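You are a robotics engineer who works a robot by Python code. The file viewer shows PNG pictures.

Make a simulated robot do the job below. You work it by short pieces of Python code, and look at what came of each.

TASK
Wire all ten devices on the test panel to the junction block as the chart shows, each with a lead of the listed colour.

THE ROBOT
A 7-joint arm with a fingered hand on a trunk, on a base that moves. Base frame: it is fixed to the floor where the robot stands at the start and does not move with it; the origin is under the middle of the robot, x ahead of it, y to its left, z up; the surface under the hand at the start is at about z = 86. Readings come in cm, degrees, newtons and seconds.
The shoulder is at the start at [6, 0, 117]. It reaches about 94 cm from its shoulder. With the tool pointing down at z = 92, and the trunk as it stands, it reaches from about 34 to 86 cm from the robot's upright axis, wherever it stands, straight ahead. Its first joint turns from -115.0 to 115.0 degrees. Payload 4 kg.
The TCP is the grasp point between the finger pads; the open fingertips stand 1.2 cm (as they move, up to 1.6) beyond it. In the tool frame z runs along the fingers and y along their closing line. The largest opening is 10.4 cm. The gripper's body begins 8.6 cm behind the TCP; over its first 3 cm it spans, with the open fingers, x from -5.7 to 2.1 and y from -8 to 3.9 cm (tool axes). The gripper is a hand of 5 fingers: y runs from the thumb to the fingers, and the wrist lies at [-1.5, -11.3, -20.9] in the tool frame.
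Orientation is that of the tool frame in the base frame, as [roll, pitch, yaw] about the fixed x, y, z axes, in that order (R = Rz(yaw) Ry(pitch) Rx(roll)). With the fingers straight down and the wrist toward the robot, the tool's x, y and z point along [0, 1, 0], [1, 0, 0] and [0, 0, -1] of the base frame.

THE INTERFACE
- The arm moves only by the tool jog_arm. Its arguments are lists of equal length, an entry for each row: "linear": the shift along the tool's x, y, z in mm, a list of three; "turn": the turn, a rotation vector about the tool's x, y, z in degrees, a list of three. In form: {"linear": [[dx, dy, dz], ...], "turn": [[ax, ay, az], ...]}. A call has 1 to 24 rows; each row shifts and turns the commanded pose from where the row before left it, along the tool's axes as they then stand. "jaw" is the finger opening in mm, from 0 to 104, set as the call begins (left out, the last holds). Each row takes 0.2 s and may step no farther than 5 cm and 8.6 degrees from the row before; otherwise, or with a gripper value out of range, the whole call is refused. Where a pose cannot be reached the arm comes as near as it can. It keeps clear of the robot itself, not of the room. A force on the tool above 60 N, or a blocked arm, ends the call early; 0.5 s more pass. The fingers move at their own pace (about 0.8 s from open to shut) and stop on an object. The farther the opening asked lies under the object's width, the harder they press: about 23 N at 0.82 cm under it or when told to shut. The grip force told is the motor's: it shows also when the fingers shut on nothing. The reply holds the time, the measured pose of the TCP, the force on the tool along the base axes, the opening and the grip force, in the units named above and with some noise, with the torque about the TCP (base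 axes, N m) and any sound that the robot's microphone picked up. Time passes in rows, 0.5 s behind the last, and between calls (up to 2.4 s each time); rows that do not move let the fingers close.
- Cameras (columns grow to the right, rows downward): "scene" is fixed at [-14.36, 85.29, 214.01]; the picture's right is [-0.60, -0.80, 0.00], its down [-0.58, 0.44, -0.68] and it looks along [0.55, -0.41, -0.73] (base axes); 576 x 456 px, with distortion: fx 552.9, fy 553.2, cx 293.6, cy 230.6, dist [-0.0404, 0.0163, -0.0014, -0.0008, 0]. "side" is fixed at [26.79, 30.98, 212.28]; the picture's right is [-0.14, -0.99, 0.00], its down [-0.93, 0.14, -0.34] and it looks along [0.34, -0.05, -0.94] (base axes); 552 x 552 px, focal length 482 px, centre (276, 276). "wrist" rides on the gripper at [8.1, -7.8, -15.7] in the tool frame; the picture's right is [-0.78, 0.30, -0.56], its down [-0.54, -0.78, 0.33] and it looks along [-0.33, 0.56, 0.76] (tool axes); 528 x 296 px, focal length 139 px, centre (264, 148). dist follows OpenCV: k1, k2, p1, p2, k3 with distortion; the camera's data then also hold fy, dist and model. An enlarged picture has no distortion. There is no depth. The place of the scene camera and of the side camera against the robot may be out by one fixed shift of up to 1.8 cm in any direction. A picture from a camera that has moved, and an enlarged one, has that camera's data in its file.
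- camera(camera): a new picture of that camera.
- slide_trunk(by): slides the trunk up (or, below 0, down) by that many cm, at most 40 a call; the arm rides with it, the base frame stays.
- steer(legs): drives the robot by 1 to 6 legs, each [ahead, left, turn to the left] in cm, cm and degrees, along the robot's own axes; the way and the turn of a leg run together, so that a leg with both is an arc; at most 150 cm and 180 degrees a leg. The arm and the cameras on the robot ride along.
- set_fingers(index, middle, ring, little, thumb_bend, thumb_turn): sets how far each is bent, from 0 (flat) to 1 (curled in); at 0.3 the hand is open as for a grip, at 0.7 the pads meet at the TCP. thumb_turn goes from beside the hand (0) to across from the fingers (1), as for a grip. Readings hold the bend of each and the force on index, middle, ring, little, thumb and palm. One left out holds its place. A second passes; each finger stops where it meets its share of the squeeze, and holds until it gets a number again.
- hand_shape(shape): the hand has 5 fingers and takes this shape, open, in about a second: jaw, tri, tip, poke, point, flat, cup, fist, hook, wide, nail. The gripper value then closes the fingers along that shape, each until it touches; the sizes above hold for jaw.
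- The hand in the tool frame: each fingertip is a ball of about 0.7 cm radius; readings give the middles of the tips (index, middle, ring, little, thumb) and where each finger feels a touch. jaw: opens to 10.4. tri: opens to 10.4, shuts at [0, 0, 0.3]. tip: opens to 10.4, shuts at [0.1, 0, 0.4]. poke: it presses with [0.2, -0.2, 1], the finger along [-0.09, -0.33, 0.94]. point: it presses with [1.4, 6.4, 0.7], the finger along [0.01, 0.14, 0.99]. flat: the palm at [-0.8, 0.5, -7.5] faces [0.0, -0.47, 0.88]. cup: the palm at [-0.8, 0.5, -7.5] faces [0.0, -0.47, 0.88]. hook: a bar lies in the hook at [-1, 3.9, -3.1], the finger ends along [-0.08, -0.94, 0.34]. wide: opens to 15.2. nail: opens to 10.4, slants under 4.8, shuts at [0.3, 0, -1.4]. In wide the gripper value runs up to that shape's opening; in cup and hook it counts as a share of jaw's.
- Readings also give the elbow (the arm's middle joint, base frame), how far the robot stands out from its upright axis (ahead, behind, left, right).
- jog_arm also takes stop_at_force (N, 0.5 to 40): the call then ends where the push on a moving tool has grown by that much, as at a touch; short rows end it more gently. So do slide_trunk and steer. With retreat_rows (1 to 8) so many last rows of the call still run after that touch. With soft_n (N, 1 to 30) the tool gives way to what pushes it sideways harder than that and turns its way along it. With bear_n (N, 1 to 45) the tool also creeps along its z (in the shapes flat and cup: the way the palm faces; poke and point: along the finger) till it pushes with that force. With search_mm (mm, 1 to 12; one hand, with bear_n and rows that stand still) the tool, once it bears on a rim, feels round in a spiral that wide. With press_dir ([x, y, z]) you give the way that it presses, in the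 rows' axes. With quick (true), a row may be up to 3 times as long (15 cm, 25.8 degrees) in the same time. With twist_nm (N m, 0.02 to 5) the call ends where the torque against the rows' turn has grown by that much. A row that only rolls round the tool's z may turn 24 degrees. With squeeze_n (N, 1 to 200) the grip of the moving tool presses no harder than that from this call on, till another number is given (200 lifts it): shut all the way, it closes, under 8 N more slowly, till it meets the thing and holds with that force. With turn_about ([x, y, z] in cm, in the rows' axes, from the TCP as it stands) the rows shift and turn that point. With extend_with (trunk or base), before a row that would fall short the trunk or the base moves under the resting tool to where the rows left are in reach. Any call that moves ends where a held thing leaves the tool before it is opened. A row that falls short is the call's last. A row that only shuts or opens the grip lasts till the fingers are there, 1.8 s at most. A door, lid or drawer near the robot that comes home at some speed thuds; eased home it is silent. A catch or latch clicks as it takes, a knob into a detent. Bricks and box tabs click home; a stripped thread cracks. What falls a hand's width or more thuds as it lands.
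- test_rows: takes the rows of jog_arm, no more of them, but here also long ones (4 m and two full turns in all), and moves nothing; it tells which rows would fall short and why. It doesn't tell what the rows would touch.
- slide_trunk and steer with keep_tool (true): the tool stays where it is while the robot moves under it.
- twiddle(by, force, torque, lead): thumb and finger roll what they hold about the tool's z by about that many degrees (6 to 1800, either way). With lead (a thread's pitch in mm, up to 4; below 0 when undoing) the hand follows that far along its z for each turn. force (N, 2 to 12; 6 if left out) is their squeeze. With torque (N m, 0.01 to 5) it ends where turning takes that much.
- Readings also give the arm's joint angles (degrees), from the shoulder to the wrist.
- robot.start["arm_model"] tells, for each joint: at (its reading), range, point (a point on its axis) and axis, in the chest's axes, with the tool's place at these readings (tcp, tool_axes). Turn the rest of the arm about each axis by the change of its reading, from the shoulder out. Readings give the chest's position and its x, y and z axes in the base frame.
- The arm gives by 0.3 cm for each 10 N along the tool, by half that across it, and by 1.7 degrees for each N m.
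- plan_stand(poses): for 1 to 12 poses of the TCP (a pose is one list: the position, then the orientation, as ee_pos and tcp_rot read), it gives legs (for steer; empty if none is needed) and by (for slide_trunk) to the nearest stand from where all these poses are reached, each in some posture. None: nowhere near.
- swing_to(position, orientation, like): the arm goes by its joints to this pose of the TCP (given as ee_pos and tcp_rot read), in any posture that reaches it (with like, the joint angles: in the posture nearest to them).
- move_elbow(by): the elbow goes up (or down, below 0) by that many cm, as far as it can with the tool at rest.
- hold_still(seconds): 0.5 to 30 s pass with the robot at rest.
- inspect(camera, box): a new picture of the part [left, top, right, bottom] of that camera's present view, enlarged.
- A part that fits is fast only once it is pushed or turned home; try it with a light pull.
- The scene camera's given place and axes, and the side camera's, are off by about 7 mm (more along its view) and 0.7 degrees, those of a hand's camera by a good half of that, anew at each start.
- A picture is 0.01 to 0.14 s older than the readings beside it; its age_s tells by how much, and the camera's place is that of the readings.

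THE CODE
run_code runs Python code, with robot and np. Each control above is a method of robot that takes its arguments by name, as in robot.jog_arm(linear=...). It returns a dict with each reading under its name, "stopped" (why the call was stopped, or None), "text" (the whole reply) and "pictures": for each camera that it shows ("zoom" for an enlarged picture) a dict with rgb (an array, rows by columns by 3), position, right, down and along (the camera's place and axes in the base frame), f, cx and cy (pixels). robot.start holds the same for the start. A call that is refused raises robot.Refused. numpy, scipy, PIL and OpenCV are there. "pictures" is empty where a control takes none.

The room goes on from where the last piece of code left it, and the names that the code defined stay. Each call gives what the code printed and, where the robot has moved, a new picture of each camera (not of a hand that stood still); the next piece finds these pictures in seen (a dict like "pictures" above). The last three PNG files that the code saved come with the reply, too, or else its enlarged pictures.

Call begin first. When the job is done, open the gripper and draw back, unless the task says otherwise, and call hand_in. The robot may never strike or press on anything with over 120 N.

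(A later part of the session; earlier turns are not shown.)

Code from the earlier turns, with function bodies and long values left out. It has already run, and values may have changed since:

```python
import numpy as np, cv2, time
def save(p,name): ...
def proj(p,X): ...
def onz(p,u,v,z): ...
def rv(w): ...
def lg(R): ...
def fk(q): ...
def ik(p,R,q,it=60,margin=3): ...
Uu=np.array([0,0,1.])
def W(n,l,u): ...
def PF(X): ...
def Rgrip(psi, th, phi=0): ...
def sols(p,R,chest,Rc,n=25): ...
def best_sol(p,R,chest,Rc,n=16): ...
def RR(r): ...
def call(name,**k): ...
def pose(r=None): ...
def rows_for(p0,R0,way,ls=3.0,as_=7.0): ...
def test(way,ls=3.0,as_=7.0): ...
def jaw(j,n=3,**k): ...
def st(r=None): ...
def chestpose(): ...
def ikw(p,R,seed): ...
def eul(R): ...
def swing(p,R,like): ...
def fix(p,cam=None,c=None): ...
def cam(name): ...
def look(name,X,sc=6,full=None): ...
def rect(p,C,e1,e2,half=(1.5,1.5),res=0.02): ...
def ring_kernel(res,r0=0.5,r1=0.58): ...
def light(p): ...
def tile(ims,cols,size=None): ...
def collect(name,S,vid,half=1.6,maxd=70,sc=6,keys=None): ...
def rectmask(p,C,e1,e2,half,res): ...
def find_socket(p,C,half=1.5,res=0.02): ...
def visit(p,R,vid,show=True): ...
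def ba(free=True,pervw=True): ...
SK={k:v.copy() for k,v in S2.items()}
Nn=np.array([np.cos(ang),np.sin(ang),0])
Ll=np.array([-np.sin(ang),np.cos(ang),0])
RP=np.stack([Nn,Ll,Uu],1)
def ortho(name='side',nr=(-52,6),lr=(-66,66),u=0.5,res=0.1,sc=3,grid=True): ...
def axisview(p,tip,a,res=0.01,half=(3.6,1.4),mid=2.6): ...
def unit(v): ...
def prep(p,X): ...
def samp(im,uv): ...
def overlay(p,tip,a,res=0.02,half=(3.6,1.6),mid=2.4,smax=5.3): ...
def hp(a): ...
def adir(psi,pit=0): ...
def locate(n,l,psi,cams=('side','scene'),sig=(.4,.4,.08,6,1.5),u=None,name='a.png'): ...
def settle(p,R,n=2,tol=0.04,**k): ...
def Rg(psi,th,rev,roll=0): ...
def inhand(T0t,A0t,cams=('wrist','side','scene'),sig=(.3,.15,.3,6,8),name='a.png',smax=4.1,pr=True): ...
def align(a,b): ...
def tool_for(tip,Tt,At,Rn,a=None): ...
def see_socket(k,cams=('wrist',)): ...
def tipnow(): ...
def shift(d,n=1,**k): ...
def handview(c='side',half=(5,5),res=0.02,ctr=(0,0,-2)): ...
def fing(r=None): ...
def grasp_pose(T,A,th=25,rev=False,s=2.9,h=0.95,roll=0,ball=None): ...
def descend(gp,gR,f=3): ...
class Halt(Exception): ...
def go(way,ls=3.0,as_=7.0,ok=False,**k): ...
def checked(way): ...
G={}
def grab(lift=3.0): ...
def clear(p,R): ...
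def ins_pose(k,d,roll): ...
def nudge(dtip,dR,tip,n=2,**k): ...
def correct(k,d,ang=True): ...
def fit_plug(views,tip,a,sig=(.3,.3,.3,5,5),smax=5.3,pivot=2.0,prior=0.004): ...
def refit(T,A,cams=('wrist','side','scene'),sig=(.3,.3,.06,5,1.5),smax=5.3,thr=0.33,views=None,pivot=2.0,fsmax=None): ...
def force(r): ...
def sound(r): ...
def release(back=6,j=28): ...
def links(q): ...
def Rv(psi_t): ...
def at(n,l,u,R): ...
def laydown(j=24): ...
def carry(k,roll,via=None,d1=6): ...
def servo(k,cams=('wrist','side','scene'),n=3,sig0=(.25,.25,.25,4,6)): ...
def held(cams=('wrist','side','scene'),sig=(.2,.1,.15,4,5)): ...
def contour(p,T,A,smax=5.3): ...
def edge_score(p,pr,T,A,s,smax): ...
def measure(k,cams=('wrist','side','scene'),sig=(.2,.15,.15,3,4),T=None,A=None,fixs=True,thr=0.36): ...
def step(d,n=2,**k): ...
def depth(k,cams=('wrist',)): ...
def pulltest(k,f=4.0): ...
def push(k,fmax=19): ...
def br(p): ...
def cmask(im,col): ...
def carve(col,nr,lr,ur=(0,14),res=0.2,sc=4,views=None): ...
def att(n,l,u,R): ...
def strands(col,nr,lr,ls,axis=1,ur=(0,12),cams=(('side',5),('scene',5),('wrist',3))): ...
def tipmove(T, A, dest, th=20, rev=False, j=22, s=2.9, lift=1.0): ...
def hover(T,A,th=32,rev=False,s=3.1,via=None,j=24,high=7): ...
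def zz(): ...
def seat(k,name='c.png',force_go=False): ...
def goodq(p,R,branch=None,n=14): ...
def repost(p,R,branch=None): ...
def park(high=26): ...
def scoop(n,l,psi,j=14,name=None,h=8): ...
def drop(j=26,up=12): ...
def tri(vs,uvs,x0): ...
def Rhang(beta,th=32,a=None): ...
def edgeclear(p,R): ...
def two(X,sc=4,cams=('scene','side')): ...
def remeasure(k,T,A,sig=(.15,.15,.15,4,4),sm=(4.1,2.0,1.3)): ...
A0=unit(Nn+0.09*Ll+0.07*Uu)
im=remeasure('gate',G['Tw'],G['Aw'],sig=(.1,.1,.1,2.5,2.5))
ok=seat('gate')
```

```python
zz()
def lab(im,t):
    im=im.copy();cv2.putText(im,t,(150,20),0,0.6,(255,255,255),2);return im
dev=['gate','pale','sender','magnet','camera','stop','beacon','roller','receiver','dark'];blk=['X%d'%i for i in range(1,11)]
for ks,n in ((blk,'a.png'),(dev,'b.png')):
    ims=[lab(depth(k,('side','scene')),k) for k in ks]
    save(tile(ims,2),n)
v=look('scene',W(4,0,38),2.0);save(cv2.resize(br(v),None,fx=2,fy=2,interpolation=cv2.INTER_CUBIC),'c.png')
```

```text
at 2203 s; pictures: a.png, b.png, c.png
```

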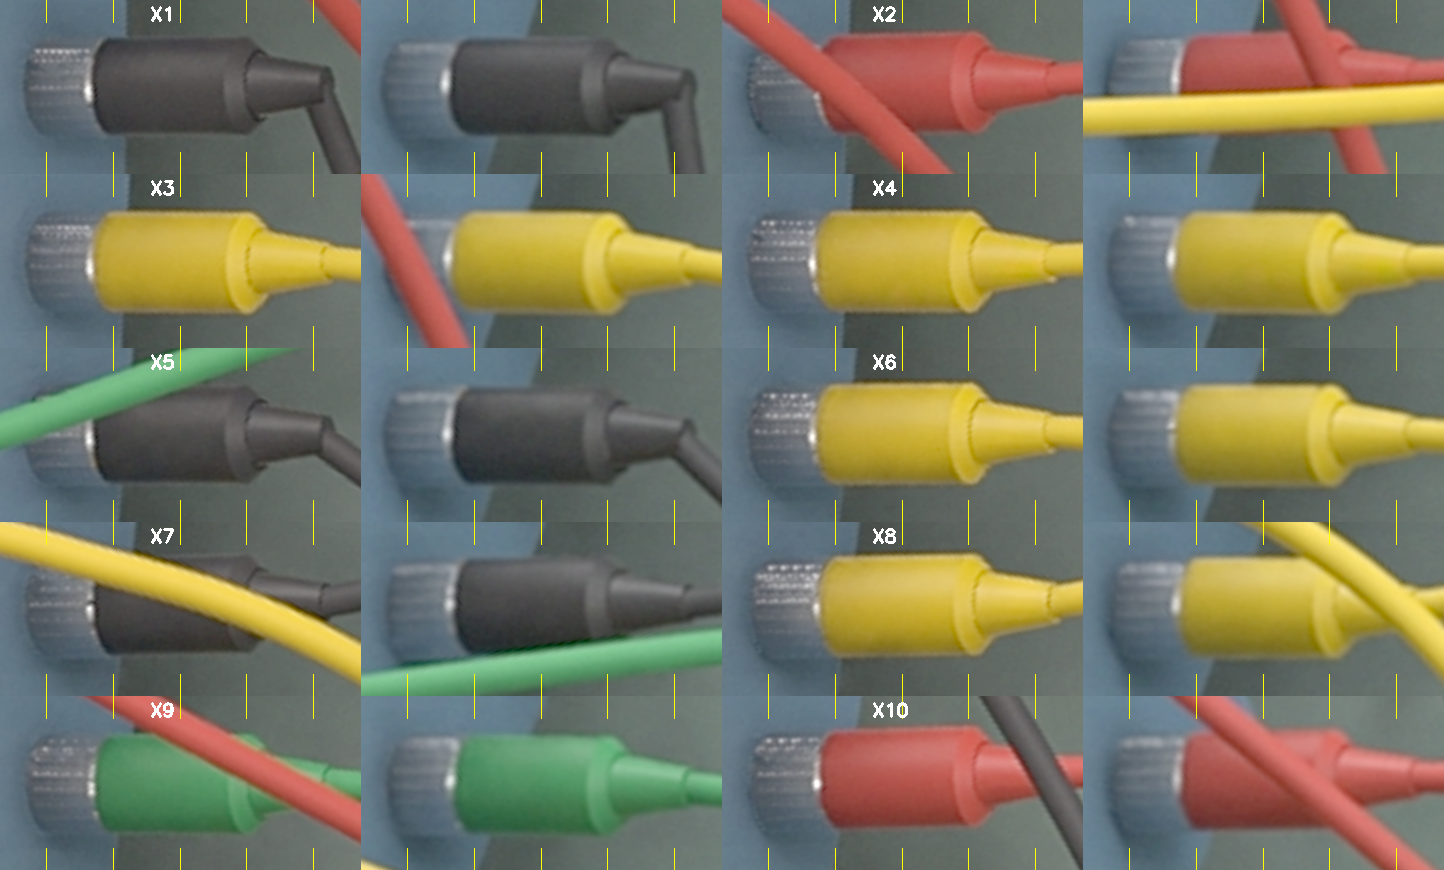

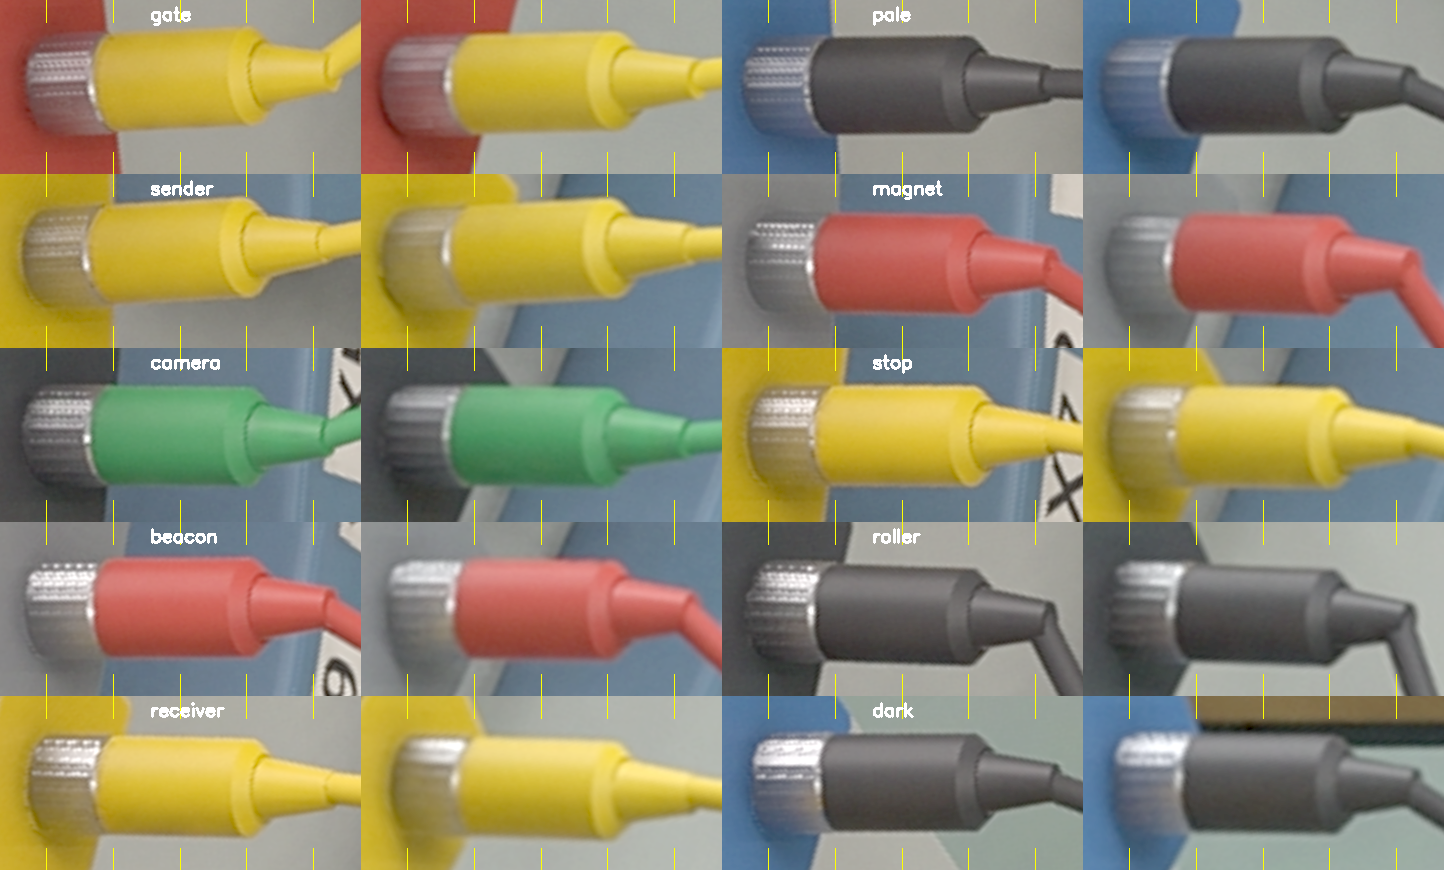

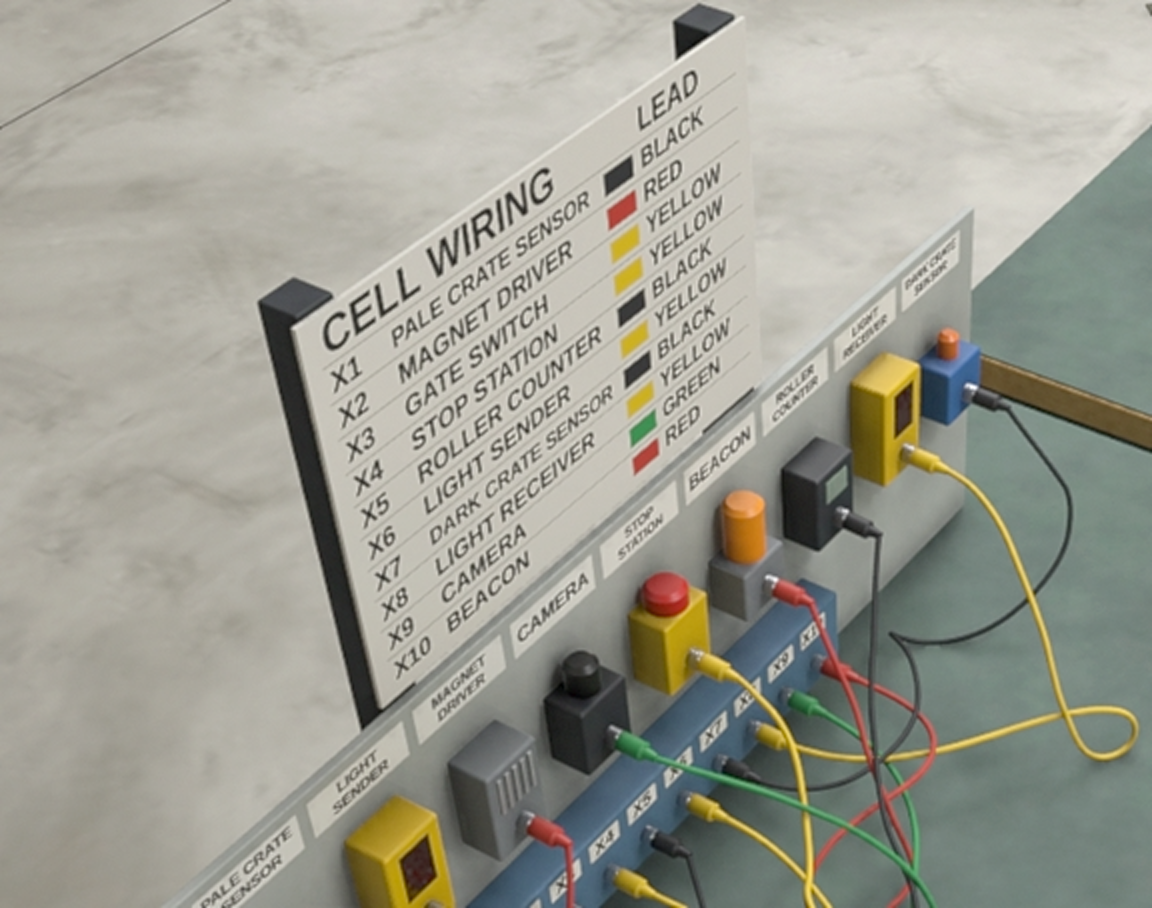

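```python
zz()
jaw(90,4,squeeze_n=200)
call('steer',legs=[[-20,0,0]]);call('hold_still',seconds=10);st()
ims=[lab(depth(k,('side',)),k) for k in blk+dev]
save(tile(ims,4),'a.png')
save(ortho(nr=(-40,14),lr=(-62,56),res=0.08,grid=False),'z.png')
```

```text
t 2216.5 P [-71.56   3.42  26.  ] F [-0.07  0.04  0.  ] w 9.23 ff 0.1 q [76, 16, 1, 108, 39, 24, -32] stop None
at 2217 s; pictures: scene, wrist, side, a.png, z.png
```

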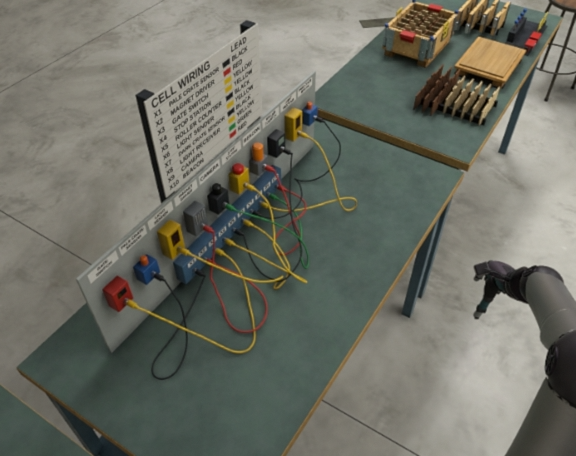

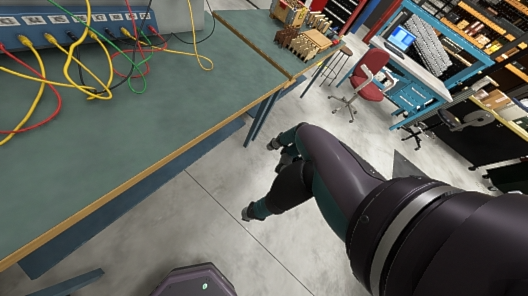

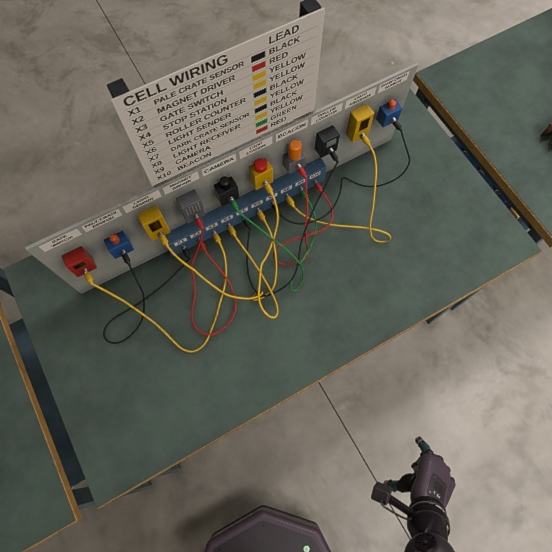

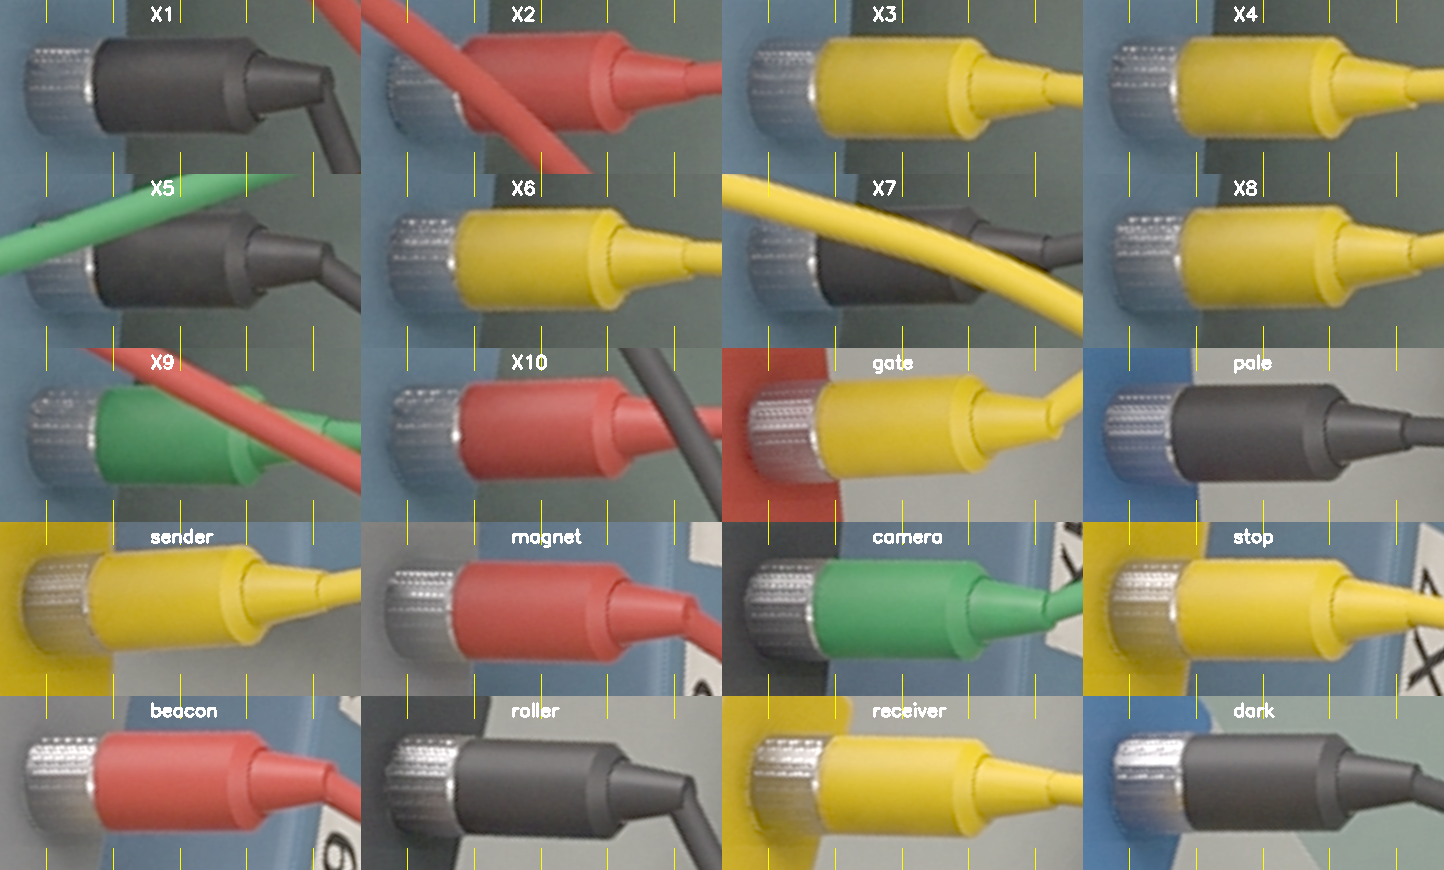

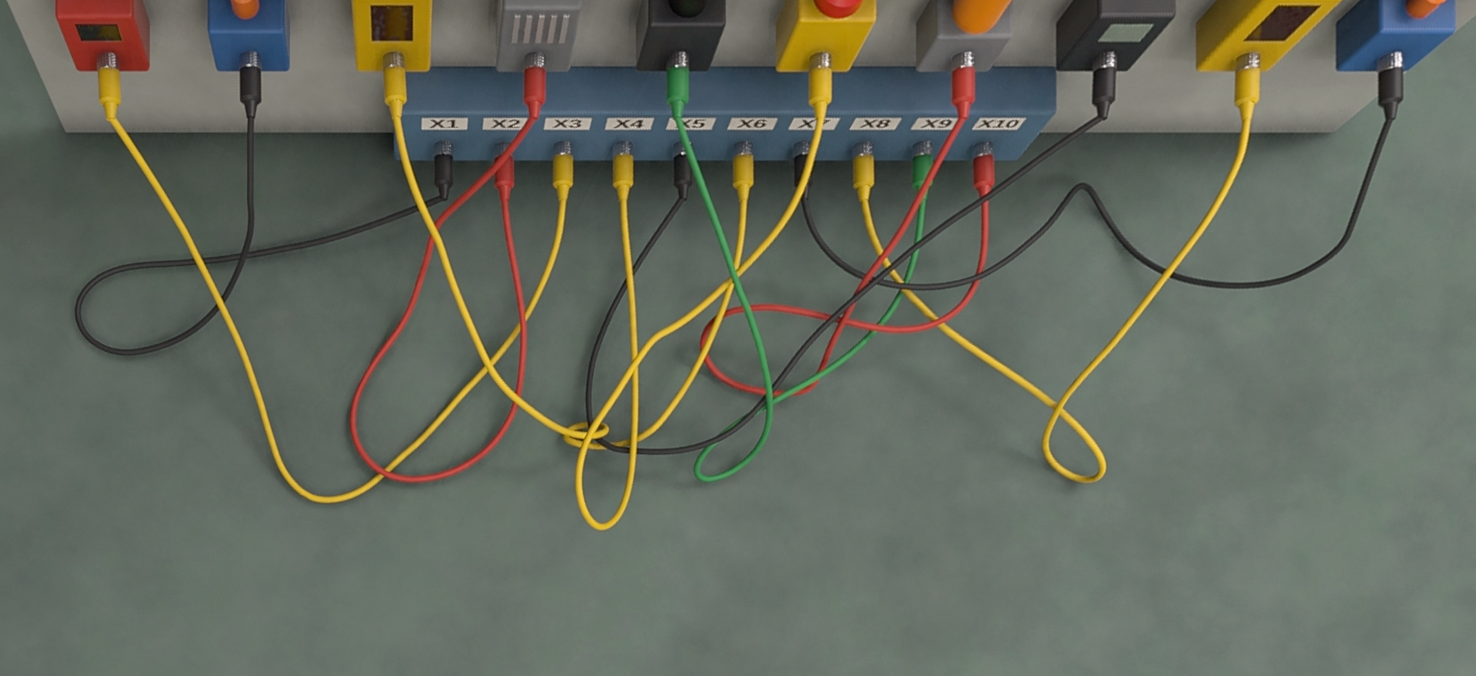

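Request:
hand_in()

```text
Handed in.
```

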